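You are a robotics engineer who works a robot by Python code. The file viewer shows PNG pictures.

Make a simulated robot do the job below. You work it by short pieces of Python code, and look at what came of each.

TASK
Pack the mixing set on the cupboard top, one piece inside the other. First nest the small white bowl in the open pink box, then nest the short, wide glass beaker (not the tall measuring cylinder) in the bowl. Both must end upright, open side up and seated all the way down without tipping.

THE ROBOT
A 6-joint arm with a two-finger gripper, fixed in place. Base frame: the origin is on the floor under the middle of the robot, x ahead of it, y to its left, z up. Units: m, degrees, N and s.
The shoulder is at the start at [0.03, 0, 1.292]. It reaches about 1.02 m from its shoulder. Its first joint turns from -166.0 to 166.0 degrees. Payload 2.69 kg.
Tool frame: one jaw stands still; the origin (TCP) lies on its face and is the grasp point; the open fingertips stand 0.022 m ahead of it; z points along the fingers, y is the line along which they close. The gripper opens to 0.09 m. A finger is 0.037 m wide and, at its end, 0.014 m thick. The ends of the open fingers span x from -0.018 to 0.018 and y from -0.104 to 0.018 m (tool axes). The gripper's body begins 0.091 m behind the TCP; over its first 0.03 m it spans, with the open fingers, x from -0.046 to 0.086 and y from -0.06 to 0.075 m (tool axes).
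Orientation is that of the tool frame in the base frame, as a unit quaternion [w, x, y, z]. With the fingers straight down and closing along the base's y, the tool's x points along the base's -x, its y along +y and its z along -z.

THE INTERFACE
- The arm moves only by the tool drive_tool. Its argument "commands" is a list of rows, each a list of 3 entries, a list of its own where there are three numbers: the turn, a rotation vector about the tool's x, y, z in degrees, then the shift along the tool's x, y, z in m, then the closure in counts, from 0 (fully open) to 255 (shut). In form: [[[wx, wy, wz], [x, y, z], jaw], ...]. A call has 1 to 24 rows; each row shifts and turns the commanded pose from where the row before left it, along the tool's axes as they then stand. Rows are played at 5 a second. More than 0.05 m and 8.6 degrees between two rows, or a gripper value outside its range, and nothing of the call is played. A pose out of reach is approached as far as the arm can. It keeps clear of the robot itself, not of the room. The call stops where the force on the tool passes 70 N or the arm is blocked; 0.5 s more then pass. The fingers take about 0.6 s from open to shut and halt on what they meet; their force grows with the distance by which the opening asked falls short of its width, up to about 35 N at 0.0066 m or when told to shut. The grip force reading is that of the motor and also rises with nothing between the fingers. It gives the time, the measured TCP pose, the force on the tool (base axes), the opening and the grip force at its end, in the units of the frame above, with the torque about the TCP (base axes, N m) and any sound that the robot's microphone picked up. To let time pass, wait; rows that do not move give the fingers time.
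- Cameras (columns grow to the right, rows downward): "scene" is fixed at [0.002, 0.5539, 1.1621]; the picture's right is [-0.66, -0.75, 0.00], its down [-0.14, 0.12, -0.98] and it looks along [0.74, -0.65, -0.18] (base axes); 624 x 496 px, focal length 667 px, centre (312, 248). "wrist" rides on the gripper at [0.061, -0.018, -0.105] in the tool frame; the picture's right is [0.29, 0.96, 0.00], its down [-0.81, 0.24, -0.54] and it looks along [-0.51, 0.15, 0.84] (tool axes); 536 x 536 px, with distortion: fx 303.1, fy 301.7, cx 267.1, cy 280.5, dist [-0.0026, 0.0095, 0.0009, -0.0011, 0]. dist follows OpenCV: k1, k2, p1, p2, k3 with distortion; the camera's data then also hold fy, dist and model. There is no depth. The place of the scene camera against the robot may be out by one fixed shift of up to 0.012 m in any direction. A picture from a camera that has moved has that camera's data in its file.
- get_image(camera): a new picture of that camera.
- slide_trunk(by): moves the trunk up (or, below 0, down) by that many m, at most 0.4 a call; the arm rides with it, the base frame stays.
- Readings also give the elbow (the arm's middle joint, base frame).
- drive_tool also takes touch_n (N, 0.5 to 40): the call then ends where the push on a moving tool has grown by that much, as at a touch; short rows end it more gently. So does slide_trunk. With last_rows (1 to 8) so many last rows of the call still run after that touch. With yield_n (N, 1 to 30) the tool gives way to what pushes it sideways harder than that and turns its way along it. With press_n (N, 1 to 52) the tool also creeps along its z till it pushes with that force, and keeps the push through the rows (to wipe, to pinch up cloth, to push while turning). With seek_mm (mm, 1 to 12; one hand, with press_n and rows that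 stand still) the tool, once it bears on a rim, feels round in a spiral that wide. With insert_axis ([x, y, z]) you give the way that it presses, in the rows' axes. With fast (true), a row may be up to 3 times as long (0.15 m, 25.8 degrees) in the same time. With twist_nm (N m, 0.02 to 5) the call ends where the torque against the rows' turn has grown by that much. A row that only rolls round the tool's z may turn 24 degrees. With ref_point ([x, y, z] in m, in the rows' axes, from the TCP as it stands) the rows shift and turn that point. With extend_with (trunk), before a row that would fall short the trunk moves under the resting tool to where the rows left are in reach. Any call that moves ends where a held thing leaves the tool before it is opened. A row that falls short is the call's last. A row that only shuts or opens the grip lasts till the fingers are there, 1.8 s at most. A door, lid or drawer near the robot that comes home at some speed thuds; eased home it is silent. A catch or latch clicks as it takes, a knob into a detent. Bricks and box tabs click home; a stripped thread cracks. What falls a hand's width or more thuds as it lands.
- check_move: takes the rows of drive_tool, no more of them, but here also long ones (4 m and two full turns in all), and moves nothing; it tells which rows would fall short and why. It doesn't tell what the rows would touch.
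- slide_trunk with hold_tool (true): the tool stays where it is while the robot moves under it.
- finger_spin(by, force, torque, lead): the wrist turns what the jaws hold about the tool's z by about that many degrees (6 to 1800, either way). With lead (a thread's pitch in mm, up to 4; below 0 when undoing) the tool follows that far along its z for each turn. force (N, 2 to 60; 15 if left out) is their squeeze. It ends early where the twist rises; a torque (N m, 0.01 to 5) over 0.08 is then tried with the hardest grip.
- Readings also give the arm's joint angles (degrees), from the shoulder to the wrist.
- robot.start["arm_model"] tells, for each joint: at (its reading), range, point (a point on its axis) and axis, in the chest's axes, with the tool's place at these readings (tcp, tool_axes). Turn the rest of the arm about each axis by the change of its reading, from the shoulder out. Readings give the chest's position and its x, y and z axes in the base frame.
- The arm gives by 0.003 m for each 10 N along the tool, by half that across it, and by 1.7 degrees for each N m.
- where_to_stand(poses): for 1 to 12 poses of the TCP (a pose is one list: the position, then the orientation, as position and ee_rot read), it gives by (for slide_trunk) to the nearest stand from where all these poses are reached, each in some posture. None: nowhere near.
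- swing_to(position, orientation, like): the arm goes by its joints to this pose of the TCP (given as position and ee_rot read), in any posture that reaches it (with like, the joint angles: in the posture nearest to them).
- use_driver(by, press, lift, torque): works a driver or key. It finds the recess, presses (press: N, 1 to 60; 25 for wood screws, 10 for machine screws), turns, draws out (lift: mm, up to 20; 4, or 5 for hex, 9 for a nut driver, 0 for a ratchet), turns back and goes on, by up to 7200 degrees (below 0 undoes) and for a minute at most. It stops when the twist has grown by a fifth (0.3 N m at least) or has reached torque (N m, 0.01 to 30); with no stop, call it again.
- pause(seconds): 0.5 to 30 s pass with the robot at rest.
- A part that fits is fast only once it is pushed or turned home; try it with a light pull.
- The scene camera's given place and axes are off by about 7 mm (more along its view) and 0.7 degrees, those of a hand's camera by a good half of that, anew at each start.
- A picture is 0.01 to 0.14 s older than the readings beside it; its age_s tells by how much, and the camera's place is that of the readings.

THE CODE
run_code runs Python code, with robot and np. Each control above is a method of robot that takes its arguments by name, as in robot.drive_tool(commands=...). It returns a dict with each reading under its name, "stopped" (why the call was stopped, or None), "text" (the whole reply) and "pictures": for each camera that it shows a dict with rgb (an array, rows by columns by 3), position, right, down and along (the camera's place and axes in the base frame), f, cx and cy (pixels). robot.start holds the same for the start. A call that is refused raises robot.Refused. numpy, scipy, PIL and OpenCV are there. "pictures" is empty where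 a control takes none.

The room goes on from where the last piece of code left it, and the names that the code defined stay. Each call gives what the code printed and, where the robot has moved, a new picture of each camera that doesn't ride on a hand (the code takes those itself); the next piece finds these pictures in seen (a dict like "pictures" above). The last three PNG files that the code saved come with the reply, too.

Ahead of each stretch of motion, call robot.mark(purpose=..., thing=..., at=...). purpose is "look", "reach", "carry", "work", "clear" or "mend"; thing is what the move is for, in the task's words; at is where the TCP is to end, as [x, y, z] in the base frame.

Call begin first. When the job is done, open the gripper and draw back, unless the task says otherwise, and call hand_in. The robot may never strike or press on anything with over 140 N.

Request:
begin()

```text
The code runs in /workdir/runs/start0.
t: 0.0
position: [0.3993, -0.186, 1.1447]
ee_rot: [-0.001, 0.0, 1.0, 0.0]
wrist_force: [-0.2, -0.1, -0.4]
moment: [-0.01, -0.01, 0.02]
finger_gap: 0.0899
grasp_force: 0.0
joint angles: [26.9, 17.6, 0.0, 126.7, 0.0, 35.5, -26.9]
elbow: [0.1724, -0.073, 1.6671]
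trunk travel left (down, up): [-0.361, 0.179]
chest position: [0.002, -0.0009, 1.2911]
chest axes: [[1.0, -0.0004, -0.0022], [0.0004, 1.0, 0.0009], [0.0022, -0.0009, 1.0]]
at 0 s; pictures: scene
```

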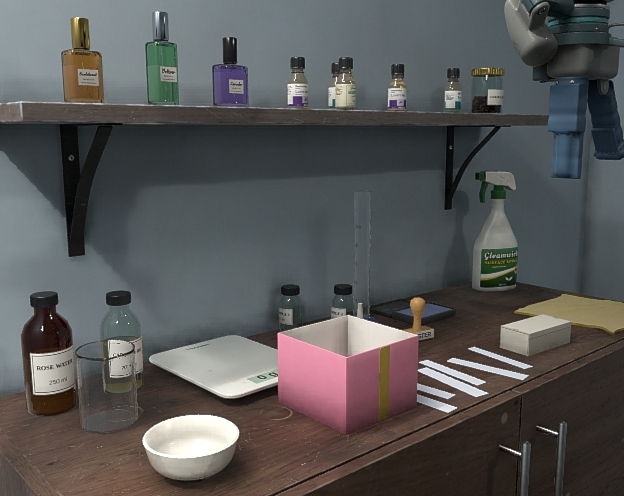

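```python
from PIL import Image
import cv2, json
print({k:v for k,v in robot.start.items() if k not in('pictures',)})
s=robot.get_image(camera='scene'); w=robot.get_image(camera='wrist')
print(s['text']); print(w['text'])
S=s['pictures']['scene']; W=w['pictures']['wrist']
print({k:v for k,v in S.items() if k!='rgb'}); print({k:v for k,v in W.items() if k!='rgb'})
Image.fromarray(S['rgb']).resize((1872,1488),Image.LANCZOS).save('s.png')
Image.fromarray(W['rgb']).resize((1072,1072),Image.LANCZOS).save('w.png')
```

```text
{'stopped': None, 'text': 't: 0.0\nposition: [0.3993, -0.186, 1.1447]\nee_rot: [-0.001, 0.0, 1.0, 0.0]\nwrist_force: [-0.2, -0.1, -0.4]\nmoment: [-0.01, -0.01, 0.02]\nfinger_gap: 0.0899\ngrasp_force: 0.0\njoint angles: [26.9, 17.6, 0.0, 126.7, 0.0, 35.5, -26.9]\nelbow: [0.1724, -0.073, 1.6671]\ntrunk travel left (down, up): [-0.361, 0.179]\nchest position: [0.002, -0.0009, 1.2911]\nchest axes: [[1.0, -0.0004, -0.0022], [0.0004, 1.0, 0.0009], [0.0022, -0.0009, 1.0]]', 't': 0.0, 'position': [0.3993, -0.186, 1.1447], 'ee_rot': [-0.001, 0.0, 1.0, 0.0], 'wrist_force': [-0.2, -0.1, -0.4], 'moment': [-0.01, -0.01, 0.02], 'finger_gap': 0.0899, 'grasp_force': 0.0, 'joint angles': [26.9, 17.6, 0.0, 126.7, 0.0, 35.5, -26.9], 'elbow': [0.1724, -0.073, 1.6671], 'trunk travel left (down, up)': [-0.361, 0.179], 'chest position': [0.002, -0.0009, 1.2911], 'chest axes': [[1.0, -0.0004, -0.0022], [0.0004, 1.0, 0.0009], [0.0022, -0.0009, 1.0]], 'arm_model': {'at': [26.85, 17.64, 0.0, 126.75, 0.04, 35.55, -26.86], 'range': [[-164.0, 164.0], [-84.0, 118.0], [0.0, 0.0], [2.0, 147.0], [-164.0, 164.0], [-115.0, 115.0], [-172.0, 172.0]], 'point': [[0.0275, 0.0011, -0.1724], [0.0272, 0.0012, 0.0007], [0.0598, -0.0153, 0.1168], [0.1696, -0.071, 0.3757], [0.2607, -0.1171, 0.3015],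 [0.3934, -0.1843, 0.0949], [0.3937, -0.1843, 0.0249]], 'axis': [[0.0022, -0.0009, -1.0], [0.4517, 0.8922, 0.0002], [0.0, 0.0, 0.0], [0.4517, 0.8922, 0.0002], [0.5213, -0.2638, -0.8116], [0.4523, 0.8919, 0.0006], [0.0034, -0.0011, -1.0]], 'slides': [False, False, False, False, False, False, False], 'tcp': [0.3942, -0.1845, -0.1431], 'tool_axes': [[-1.0, 0.0004, -0.0034], [0.0004, 1.0, -0.0011], [0.0034, -0.0011, -1.0]]}}
taken
taken
{'position': array([0.002 , 0.5539, 1.1621]), 'right': array([-0.6565, -0.7543,  0.    ]), 'down': array([-0.1377,  0.1198, -0.9832]), 'along': array([ 0.7416, -0.6455, -0.1825]), 'f': 666.9, 'cx': 312.0, 'cy': 248.0, 'age_s': 0.121}
{'position': array([ 0.3371, -0.2059,  1.2494]), 'right': array([-0.2887,  0.9574,  0.002 ]), 'down': array([0.8089, 0.2428, 0.5355]), 'along': array([ 0.5122,  0.1563, -0.8445]), 'f': 303.1, 'cx': 267.1, 'cy': 280.5, 'fy': 301.7, 'dist': array([-0.0026,  0.0095,  0.0009, -0.0011,  0.    ]), 'model': 'radial', 'age_s': 0.036}
at 0 s; pictures: s.png, w.png
```

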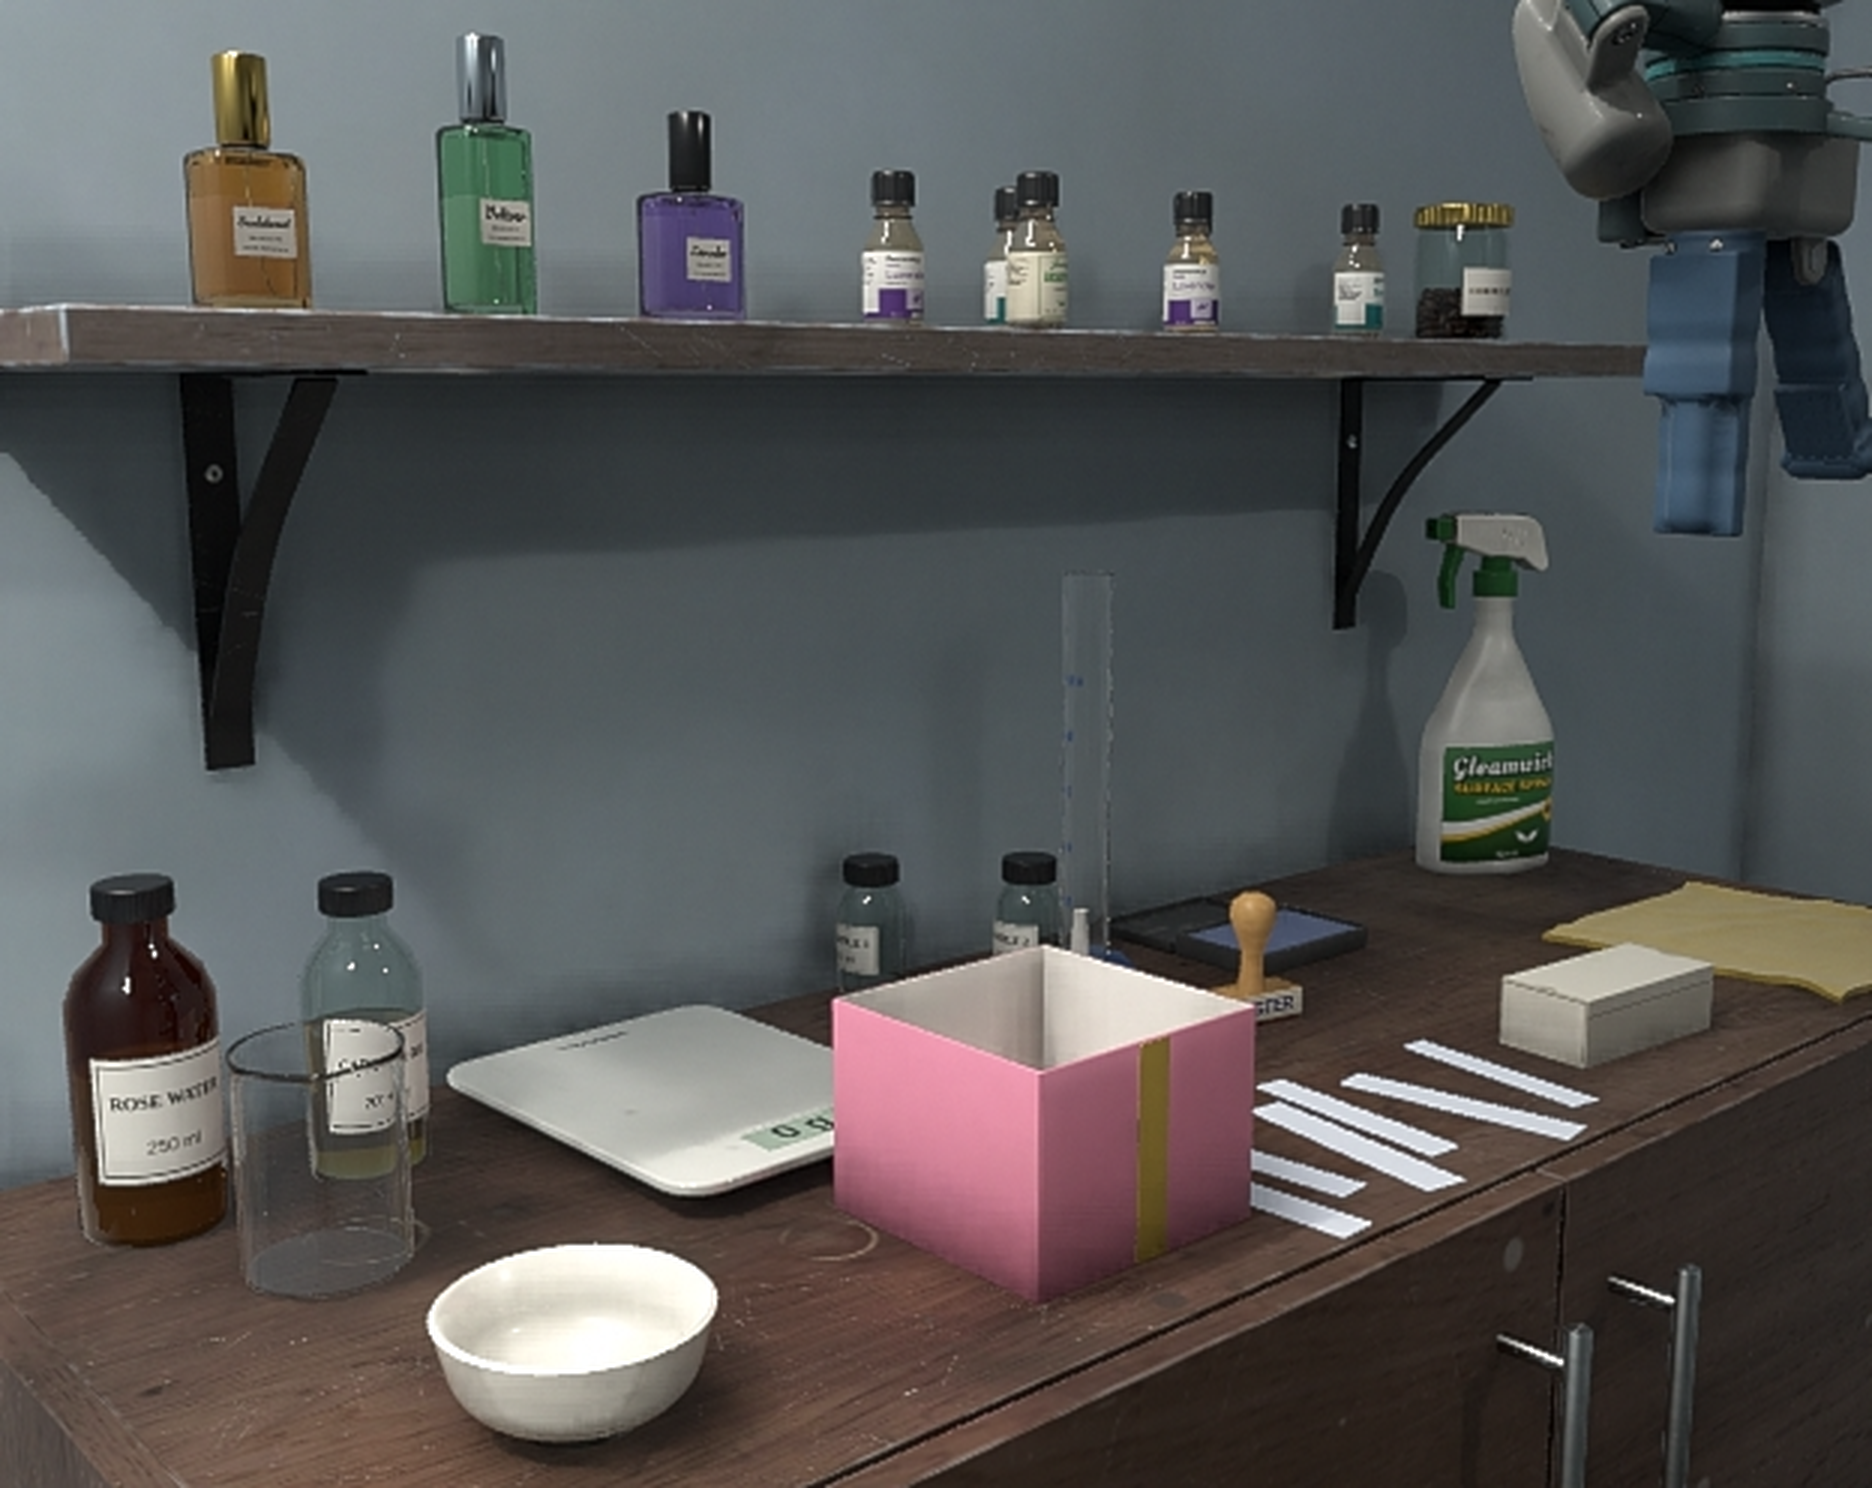

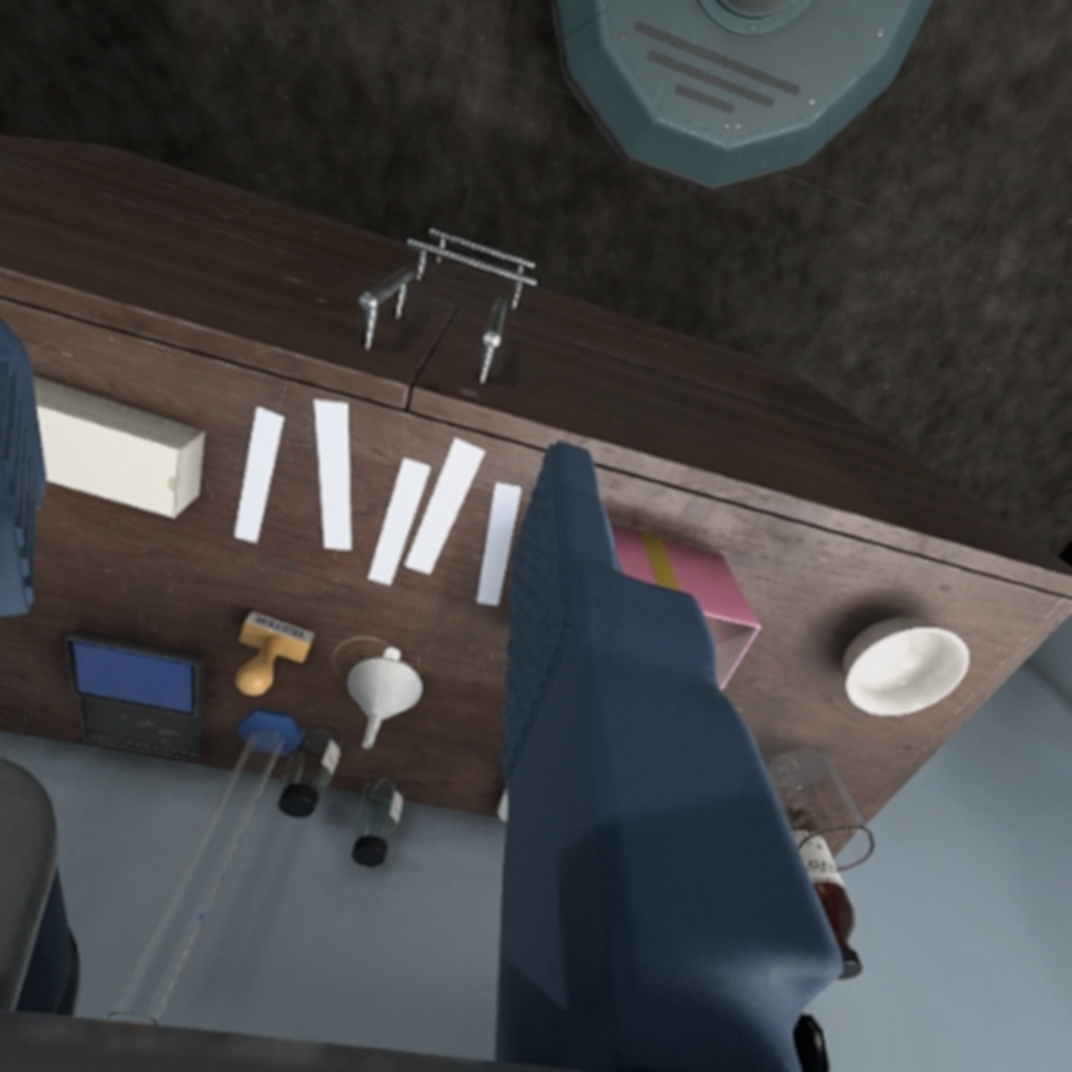

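```python
from scipy.spatial.transform import Rotation as Rot
from scipy.optimize import least_squares
def ray(C,u,v):
    if 'dist' in C:
        K=np.array([[C['f'],0,C['cx']],[0,C['fy'],C['cy']],[0,0,1]])
        x,y=cv2.undistortPoints(np.array([[[u,v]]],float),K,np.array(C['dist']))[0,0]
    else: x,y=(u-C['cx'])/C['f'],(v-C['cy'])/C['f']
    d=np.array(C['along'])+x*np.array(C['right'])+y*np.array(C['down'])
    return np.array(C['position']),d/np.linalg.norm(d)
def proj(C,P):
    P=np.atleast_2d(P)-np.array(C['position'])
    Q=np.c_[P@C['right'],P@C['down'],P@C['along']]
    if 'dist' in C:
        K=np.array([[C['f'],0,C['cx']],[0,C['fy'],C['cy']],[0,0,1]])
        return cv2.projectPoints(Q,np.zeros(3),np.zeros(3),K,np.array(C['dist']))[0][:,0]
    return Q[:,:2]/Q[:,2:]*C['f']+[C['cx'],C['cy']]
def tri(*obs):
    A=np.zeros((3,3));b=np.zeros(3);rs=[ray(*o) for o in obs]
    for p,d in rs:
        M=np.eye(3)-np.outer(d,d);A+=M;b+=M@p
    X=np.linalg.solve(A,b)
    return X,[round(float(np.linalg.norm(np.cross(X-p,d))),4) for p,d in rs]
def onz(C,u,v,z):
    p,d=ray(C,u,v);return p+d*(z-p[2])/d[2]
def crop(C,x0,y0,x1,y1,k,name,pts=None):
    im=Image.fromarray(C['rgb']).crop((x0,y0,x1,y1)).resize(((x1-x0)*k,(y1-y0)*k),Image.BICUBIC)
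    a=np.array(im).copy()
    st=10 if k>=5 else 20
    for x in range((x0+st-1)//st*st,x1,st):
        X=int((x-x0+.5)*k);cv2.line(a,(X,0),(X,8),(255,255,0),1);cv2.putText(a,str(x),(X-12,20),0,.38,(255,255,0))
    for y in range((y0+st-1)//st*st,y1,st):
        Y=int((y-y0+.5)*k);cv2.line(a,(0,Y),(8,Y),(255,255,0),1);cv2.putText(a,str(y),(10,Y+4),0,.38,(255,255,0))
    if pts is not None:
        for u,v in pts: cv2.circle(a,(int((u-x0+.5)*k),int((v-y0+.5)*k)),1,(255,0,0),-1)
    Image.fromarray(a).save(name)
np.set_printoptions(precision=4,suppress=True)
S0,W0=S,W
def s3(u,v): return (S0,(u+.5)/3-.5,(v+.5)/3-.5)
def w2(u,v): return (W0,(u+.5)/2-.5,(v+.5)/2-.5)
for n,a,b in [('strip1 near',(1588,1102),(270,411)),('strip1 far',(1414,1043),(246,540)),('strip2 near',(1577,1134),(331,402)),('strip2 far',(1350,1078),(338,549)),('s3 near',(1447,1148),(416,463)),('s3 far',(1268,1084),(380,582)),('s4 near',(1448,1186),(470,445)),('boxtop',(835,1000),(760,627)),('funnel tip',(1080,909),(368,745)),('whitebox',(1588,1002),(204,432)),('whiteboxB',(1588,1066),(204,432)),('stamp',(1253,912),(254,679)),('bowl',(573,1308),(907,671)),('beaker',(318,1051),(835,848))]:
    print(n,*tri(s3(*a),w2(*b)))
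crop(S0,60,320,260,496,7,'a.png');crop(S0,260,300,440,450,7,'b.png');crop(W0,340,260,520,470,6,'c.png')
```

```text
strip1 near [ 0.5376 -0.36    0.7865] [0.0059, 0.0059]
strip1 far [ 0.659  -0.3723  0.7873] [0.0087, 0.0087]
strip2 near [ 0.5168 -0.3155  0.7864] [0.0058, 0.0058]
strip2 far [ 0.6441 -0.294   0.7891] [0.0086, 0.0086]
s3 near [ 0.545  -0.2432  0.7905] [0.0069, 0.0069]
s3 far [ 0.6676 -0.2531  0.7897] [0.009, 0.009]
s4 near [ 0.5178 -0.2051  0.7899] [0.0068, 0.0068]
boxtop [0.5917 0.0654 0.894 ] [0.031, 0.031]
funnel tip [ 0.7859 -0.2272  0.8705] [0.0106, 0.0106]
whitebox [ 0.5525 -0.3884  0.8299] [0.0011, 0.0011]
whiteboxB [ 0.5684 -0.4086  0.7873] [0.0071, 0.0071]
stamp [ 0.7492 -0.3342  0.8559] [0.0102, 0.0102]
bowl [0.5927 0.2181 0.8404] [0.0076, 0.0076]
beaker [0.7744 0.2292 0.8943] [0.0104, 0.0104]
at 0 s; pictures: a.png, b.png, c.png
```

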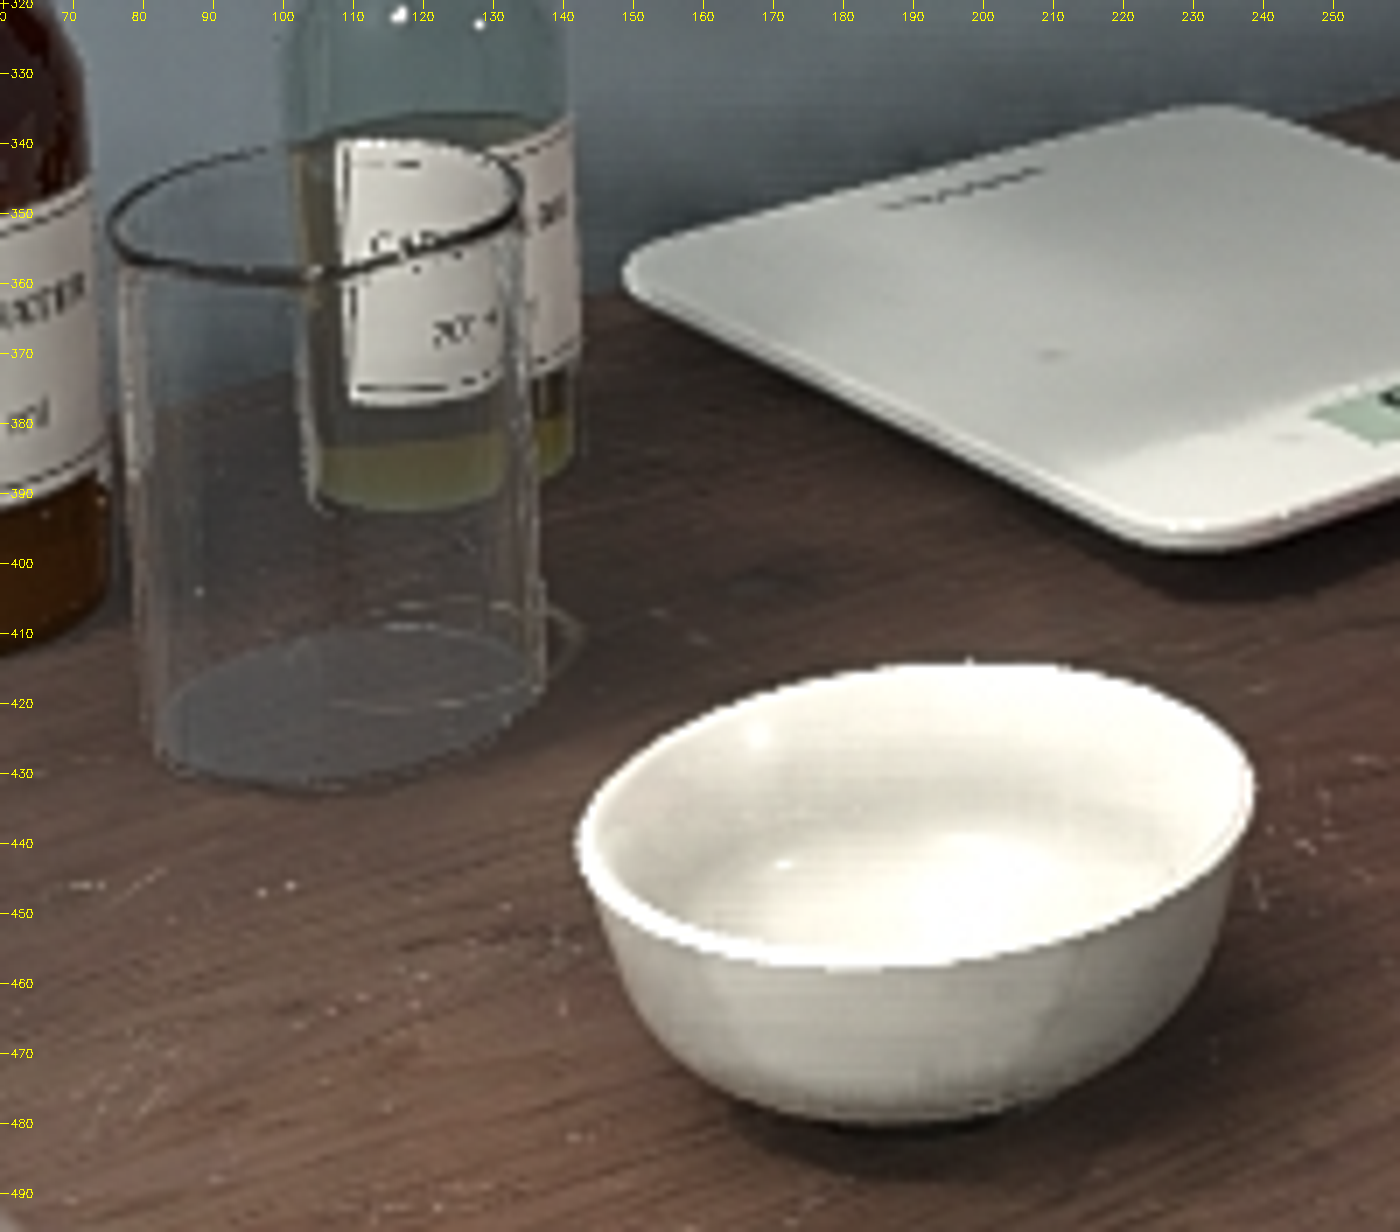

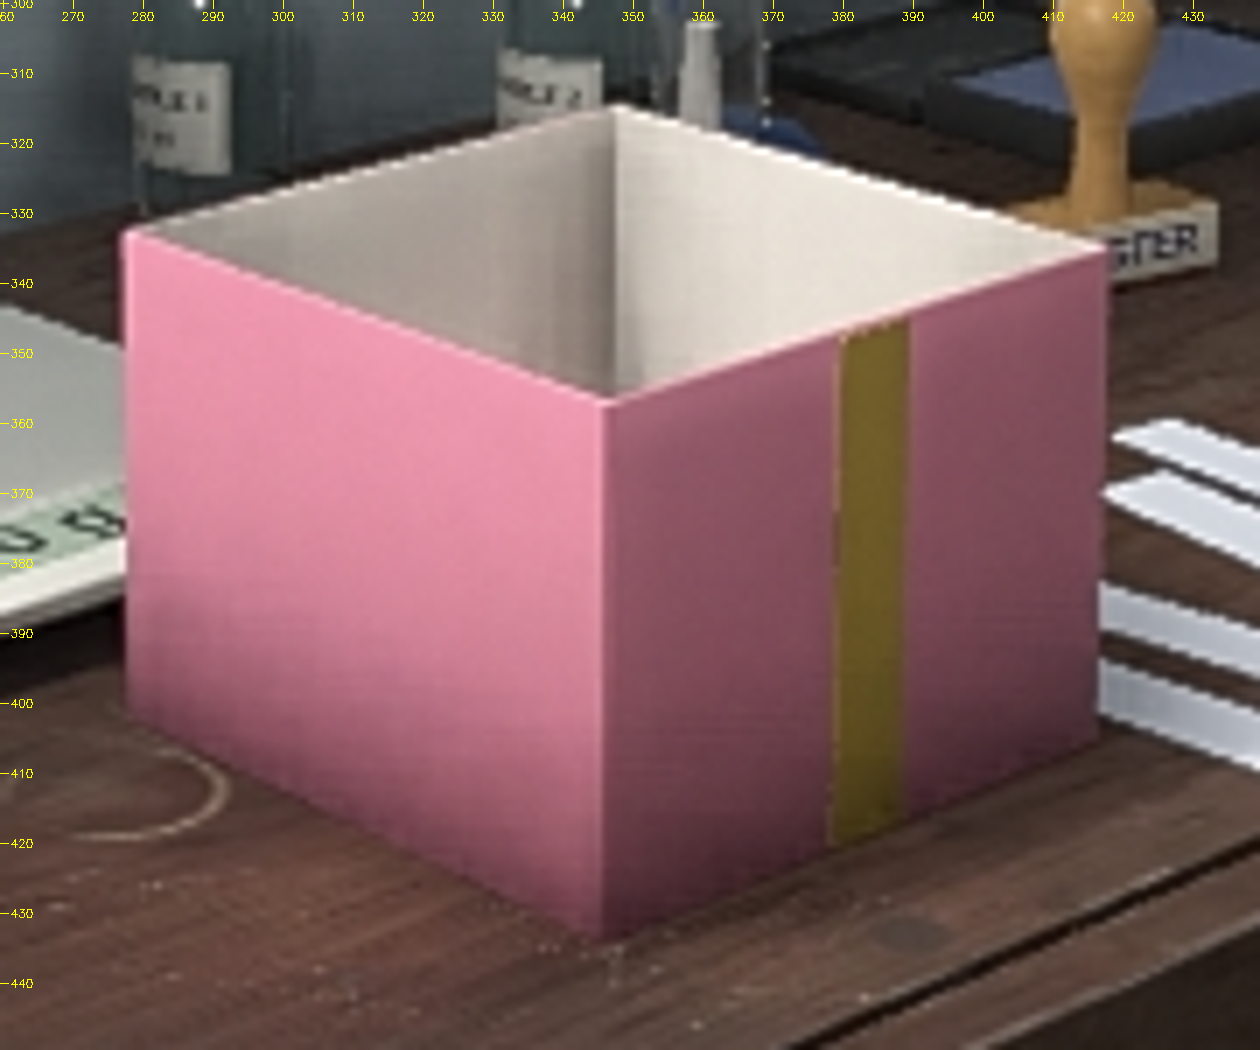

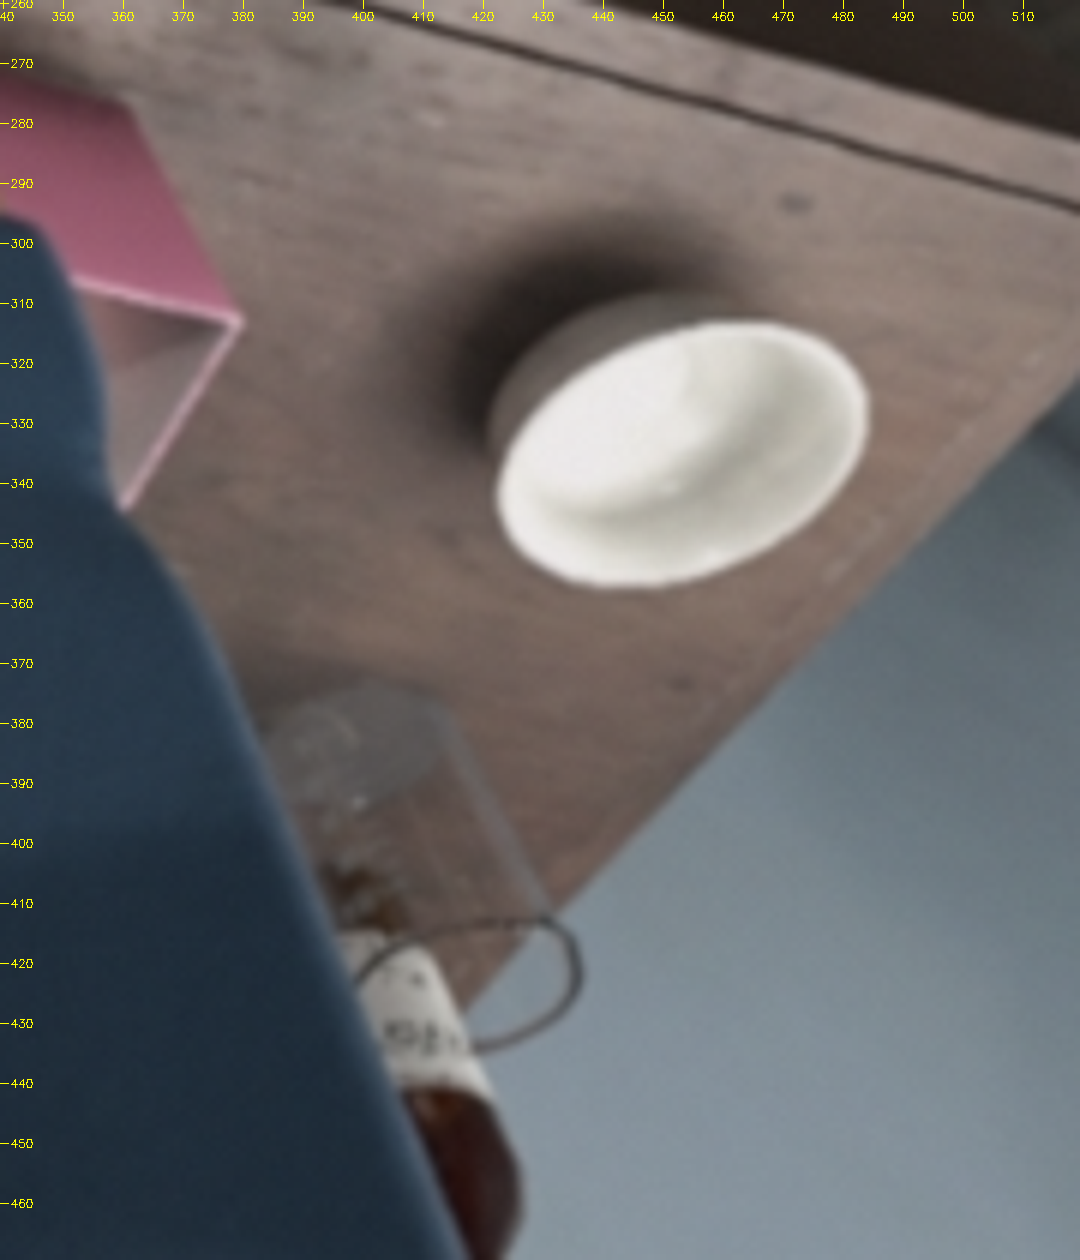

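```python
def cp(x0,y0,k,pts): return [((u+.5)/k-.5+x0,(v+.5)/k-.5+y0) for u,v in pts]
# box top: near(-x,+y), left(+x,+y), far(+x,-y), right(-x,-y); bottoms
bt=cp(260,300,7,[(607,408),(121,231),(617,103),(1110,247)]); bb=cp(260,300,7,[(603,943),(126,712),(1098,738)])
for z in (0.79,0.80):
    B=[onz(S0,*p,z) for p in bb];print(z,B,np.linalg.norm(B[0]-B[1]),np.linalg.norm(B[0]-B[2]))
    for h in (0.09,0.1,0.11): print(h,[onz(S0,*p,z+h) for p in bt])
print(tri((S0,*bt[0]),(W0,*cp(340,260,6,[(245,319)])[0])),tri((S0,*bb[0]),(W0,*cp(340,260,6,[(130,104)])[0])))
bowlS=cp(60,320,7,[(577,848),(600,792),(680,726),(780,686),(880,667),(980,662),(1080,670),(1180,700),(1235,742),(1254,788),(1230,845),(1160,898),(1060,941),(960,963),(860,969),(760,961),(660,936),(600,896)])
bowlW=cp(340,260,6,[(497,495),(515,440),(570,382),(650,338),(740,321),(810,335),(855,370),(868,415),(845,480),(790,533),(720,571),(640,588),(570,580),(520,548)])
bkS=cp(60,320,7,[(110,228),(135,193),(200,164),(260,151),(480,153),(510,170),(521,192),(500,222),(440,248),(380,264),(280,277),(200,274),(140,259)])
bkW=cp(340,260,6,[(360,980),(400,948),(450,929),(510,920),(550,925),(575,950),(579,980),(560,1012),(520,1038),(480,1049)])
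def circ(C,pts,z):
    P=np.array([onz(C,*p,z)[:2] for p in pts])
    r=least_squares(lambda q:np.linalg.norm(P-q[:2],axis=1)-q[2],[*P.mean(0),.05]);return r.x,np.std(r.fun)
for z in(.83,.84,.85):print(z,circ(S0,bowlS,z),circ(W0,bowlW,z))
for z in(.88,.89,.9):print(z,circ(S0,bkS,z),circ(W0,bkW,z))
print(proj(S0,[[.3993+a,-.186+b,1.1447-.022] for a in(-.018,.018) for b in (0,.014)]))
crop(S0,490,0,624,200,6,'a.png',proj(S0,[[.3993+a,-.186+b,1.1447-.022] for a in(-.018,.018) for b in (0,.014,-.09,-.104)]))
```

```text
0.79 [array([0.5473, 0.0247, 0.79  ]), array([0.6796, 0.0265, 0.79  ]), array([ 0.5471, -0.1071,  0.79  ])] 0.13227234421705242 0.13181932560446602
0.09 [array([0.5631, 0.0097, 0.88  ]), array([0.6988, 0.0116, 0.88  ]), array([ 0.6994, -0.1246,  0.88  ]), array([ 0.5645, -0.1273,  0.88  ])]
0.1 [array([0.5432, 0.029 , 0.89  ]), array([0.6741, 0.0308, 0.89  ]), array([ 0.6747, -0.1005,  0.89  ]), array([ 0.5445, -0.1032,  0.89  ])]
0.11 [array([0.5233, 0.0482, 0.9   ]), array([0.6494, 0.05  , 0.9   ]), array([ 0.65  , -0.0765,  0.9   ]), array([ 0.5246, -0.079 ,  0.9   ])]
0.8 [array([0.5327, 0.0389, 0.8   ]), array([0.6614, 0.0406, 0.8   ]), array([ 0.5324, -0.0894,  0.8   ])] 0.1287175916178304 0.12827674765218264
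0.09 [array([0.5432, 0.029 , 0.89  ]), array([0.6741, 0.0308, 0.89  ]), array([ 0.6747, -0.1005,  0.89  ]), array([ 0.5445, -0.1032,  0.89  ])]
0.1 [array([0.5233, 0.0482, 0.9   ]), array([0.6494, 0.05  , 0.9   ]), array([ 0.65  , -0.0765,  0.9   ]), array([ 0.5246, -0.079 ,  0.9   ])]
0.11 [array([0.5035, 0.0675, 0.91  ]), array([0.6247, 0.0692, 0.91  ]), array([ 0.6252, -0.0524,  0.91  ]), array([ 0.5046, -0.0549,  0.91  ])]
(array([0.5493, 0.0312, 0.895 ]), [0.0081, 0.0081]) (array([0.55  , 0.0299, 0.7958]), [0.0072, 0.0072])
0.83 (array([0.599 , 0.209 , 0.0518]), np.float64(0.00035676156561286544)) (array([0.6106, 0.2389, 0.0549]), np.float64(0.0005368736676317258))
0.84 (array([0.581 , 0.2194, 0.0502]), np.float64(0.00034601897104458786)) (array([0.604 , 0.2283, 0.0536]), np.float64(0.0005240726741259687))
0.85 (array([0.563 , 0.2298, 0.0487]), np.float64(0.0003352763764763051)) (array([0.5975, 0.2177, 0.0523]), np.float64(0.0005112716806201808))
0.88 (array([0.7892, 0.2193, 0.0367]), np.float64(0.0006266679016974815)) (array([0.8105, 0.2633, 0.0384]), np.float64(0.001030080900583369))
0.89 (array([0.7613, 0.2312, 0.0354]), np.float64(0.0006044535131226076)) (array([0.7977, 0.2506, 0.0374]), np.float64(0.0010021956569292456))
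0.9 (array([0.7334, 0.243 , 0.0341]), np.float64(0.0005822391245477098)) (array([0.7849, 0.2379, 0.0364]), np.float64(0.0009743104132750989))
[[581.0775 159.0914]
 [574.9868 159.5076]
 [552.1348 157.9154]
 [545.9179 158.3038]]
at 0 s; pictures: a.png
```

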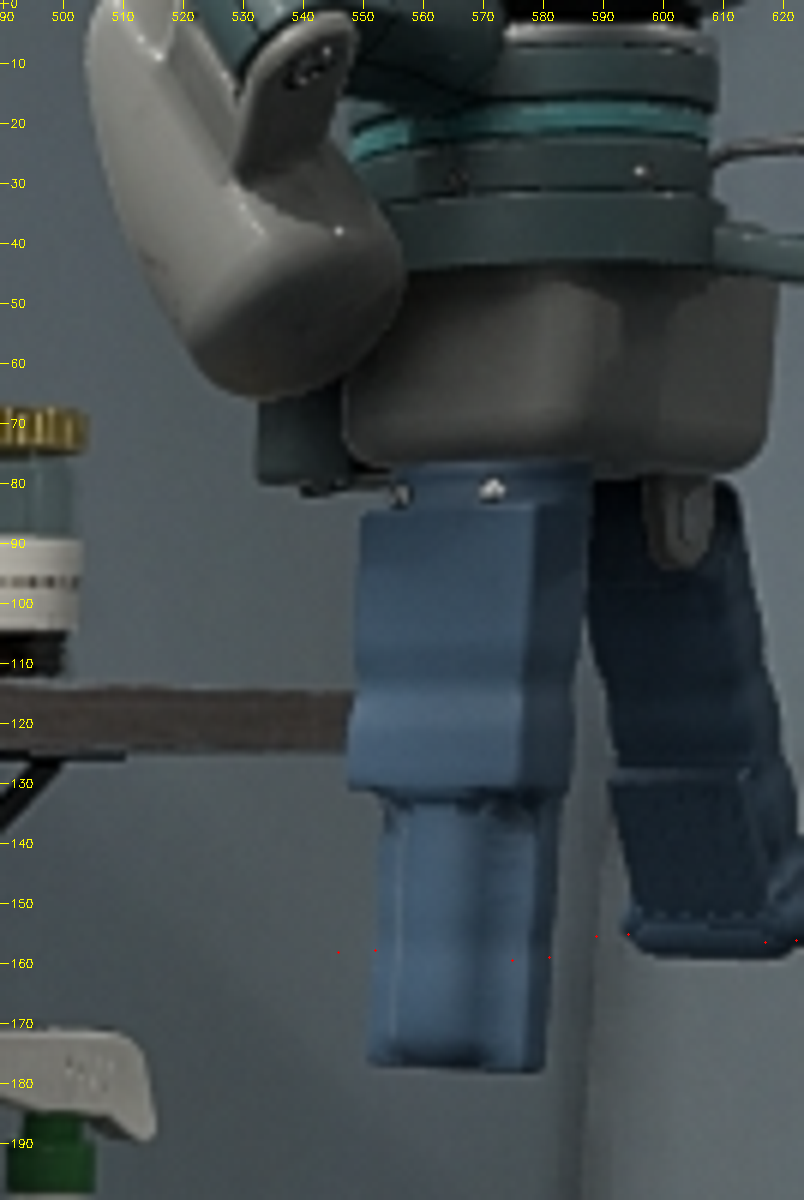

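```python
Sx=dict(S0);Sx['position']=S0['position']+[0,0,.018]
zt=.805
print('back edge W',[onz(*w2(*p),zt) for p in[(0,733),(200,766),(495,817)]])
print('back edge S',[onz(Sx,*s3(*p)[1:],zt) for p in[(0,1195),(780,1000),(1400,872)]])
def onx(C,u,v,x):
    p,d=ray(C,u,v);return p+d*(x-p[0])/d[0]
for xw in(.91,.93):
  a=onx(Sx,*s3(230,766)[1:],xw);print(a)
  p,d=ray(Sx,*s3(345,372)[1:]);print(p+d*(a[1]-p[1])/d[1])
for x in(.76,.78,.8): print([onx(Sx,*s3(*p)[1:],x) for p in[(68,310),(70,365),(1640,346),(1640,374)]])
def Rq(q): return Rot.from_quat([q[1],q[2],q[3],q[0]])
def qR(R): q=R.as_quat();return [q[3],q[0],q[1],q[2]]
Rdown=Rot.from_matrix([[-1,0,0],[0,1,0],[0,0,-1]])
def Ry(yaw,tx=0,ty=0): return Rot.from_euler('z',yaw,degrees=True)*Rdown*Rot.from_euler('x',tx,degrees=True)*Rot.from_euler('y',ty,degrees=True)
last=robot.start; jaw=0
def pose(): return np.array(last['position']),Rq(last['ee_rot'])
def rows_from(poses,jaws):
    p,R=pose();out=[]
    for (p2,R2),j in zip(poses,jaws):
        out.append([list(map(float,(R.inv()*R2).as_rotvec(degrees=True))),list(map(float,R.inv().apply(p2-p))),int(round(j))]);p,R=p2,R2
    return out
def plan(ctrl,R2,j2=None,n=None,vmax=.04,rot_span=(0,1),ease=True):
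    # Bezier path through control points, eased in arc length
    from math import comb
    p,R=pose();C=np.array([p]+list(ctrl));m=len(C)-1
    t=np.linspace(0,1,400);P=sum(comb(m,i)*(t**i*(1-t)**(m-i))[:,None]*C[i] for i in range(m+1))
    s=np.r_[0,np.cumsum(np.linalg.norm(np.diff(P,axis=0),axis=1))];L=s[-1]
    rv=(R.inv()*R2).as_rotvec();ang=np.degrees(np.linalg.norm(rv))/(rot_span[1]-rot_span[0])
    if n is None:n=int(max(2,np.ceil(1.5*L/vmax),np.ceil(1.5*ang/7.5)))
    u=np.arange(1,n+1)/n
    if ease:u=3*u**2-2*u**3
    if j2 is None:j2=jaw
    ps=[(np.array([np.interp(a*L,s,P[:,k]) for k in range(3)]),R*Rot.from_rotvec(rv*np.clip((a-rot_span[0])/(rot_span[1]-rot_span[0]),0,1))) for a in u]
    return rows_from(ps,jaw+(j2-jaw)*u)
def go(rows,**k):
    global last,jaw
    last=robot.drive_tool(commands=rows,**k);jaw=rows[-1][2];print(last['text']);return last
print(Ry(-45).as_matrix())
print(robot.check_move(commands=plan([[.635,.255,.85]],Ry(-45),n=24))['text'])
print(robot.where_to_stand(poses=[[.635,.255,.85]+qR(Ry(-45)),[.65,0,.85]+qR(Ry(-45)),[.78,.27,.88]+qR(Ry(0))])['text'])
```

```text
back edge W [array([ 0.9713, -0.5976,  0.805 ]), array([ 0.9684, -0.3988,  0.805 ]), array([ 0.9648, -0.0646,  0.805 ])]
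back edge S [array([0.9481, 0.3074, 0.805 ]), array([ 0.9471, -0.142 ,  0.805 ]), array([ 0.8917, -0.6904,  0.805 ])]
[0.91   0.2011 1.    ]
[0.7649 0.2011 1.1807]
[0.93   0.1934 0.996 ]
[0.7817 0.1934 1.1808]
[array([0.76  , 0.3072, 1.2025]), array([0.76  , 0.308 , 1.1832]), array([ 0.76  , -0.7617,  1.1992]), array([ 0.76  , -0.7641,  1.1798])]
[array([0.78  , 0.3007, 1.2031]), array([0.78  , 0.3015, 1.1832]), array([ 0.78  , -0.7964,  1.1997]), array([ 0.78  , -0.7988,  1.1798])]
[array([0.8   , 0.2942, 1.2037]), array([0.8   , 0.295 , 1.1833]), array([ 0.8   , -0.8311,  1.2002]), array([ 0.8   , -0.8336,  1.1798])]
[[-0.7071  0.7071  0.    ]
 [ 0.7071  0.7071  0.    ]
 [ 0.      0.     -1.    ]]
every row is in reach
by: None
at 0 s; pictures: scene
```

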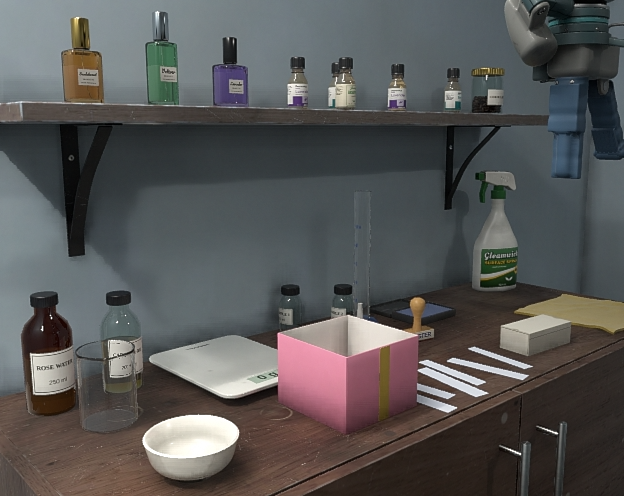

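```python
robot.mark(purpose='reach',thing='small white bowl',at=[.632,.253,.855])
go(plan([[.54,.10,1.06]],Ry(-30)))
def snap():
    s=robot.get_image(camera='scene')['pictures']['scene'];w=robot.get_image(camera='wrist')['pictures']['wrist'];w['pose']=pose();s['pose']=pose();return s,w
W0['pose']=S0['pose']=(np.array(robot.start['position']),Rq(robot.start['ee_rot']))
S1,W1=snap()
crop(W1,0,0,536,536,3,'w.png');crop(S1,150,0,450,300,5,'s.png')
```

```text
t: 3.7
position: [0.538, 0.0992, 1.0632]
ee_rot: [-0.001, 0.256, 0.967, -0.001]
wrist_force: [0.3, 0.3, -0.6]
moment: [0.0, -0.01, -0.02]
finger_gap: 0.0899
grasp_force: 0.1
joint angles: [-11.1, 36.7, 0.0, 109.6, 0.0, 33.6, 40.9]
elbow: [0.2973, 0.0532, 1.5908]
joints allow a turn about the tool's z of: [130.0, -210.0]
trunk travel left (down, up): [-0.361, 0.179]
chest position: [0.0038, 0.0013, 1.2905]
chest axes: [[1.0, 0.0, -0.003], [0.0, 1.0, -0.0005], [0.003, 0.0005, 1.0]]
at 4 s; pictures: scene, w.png, s.png
```

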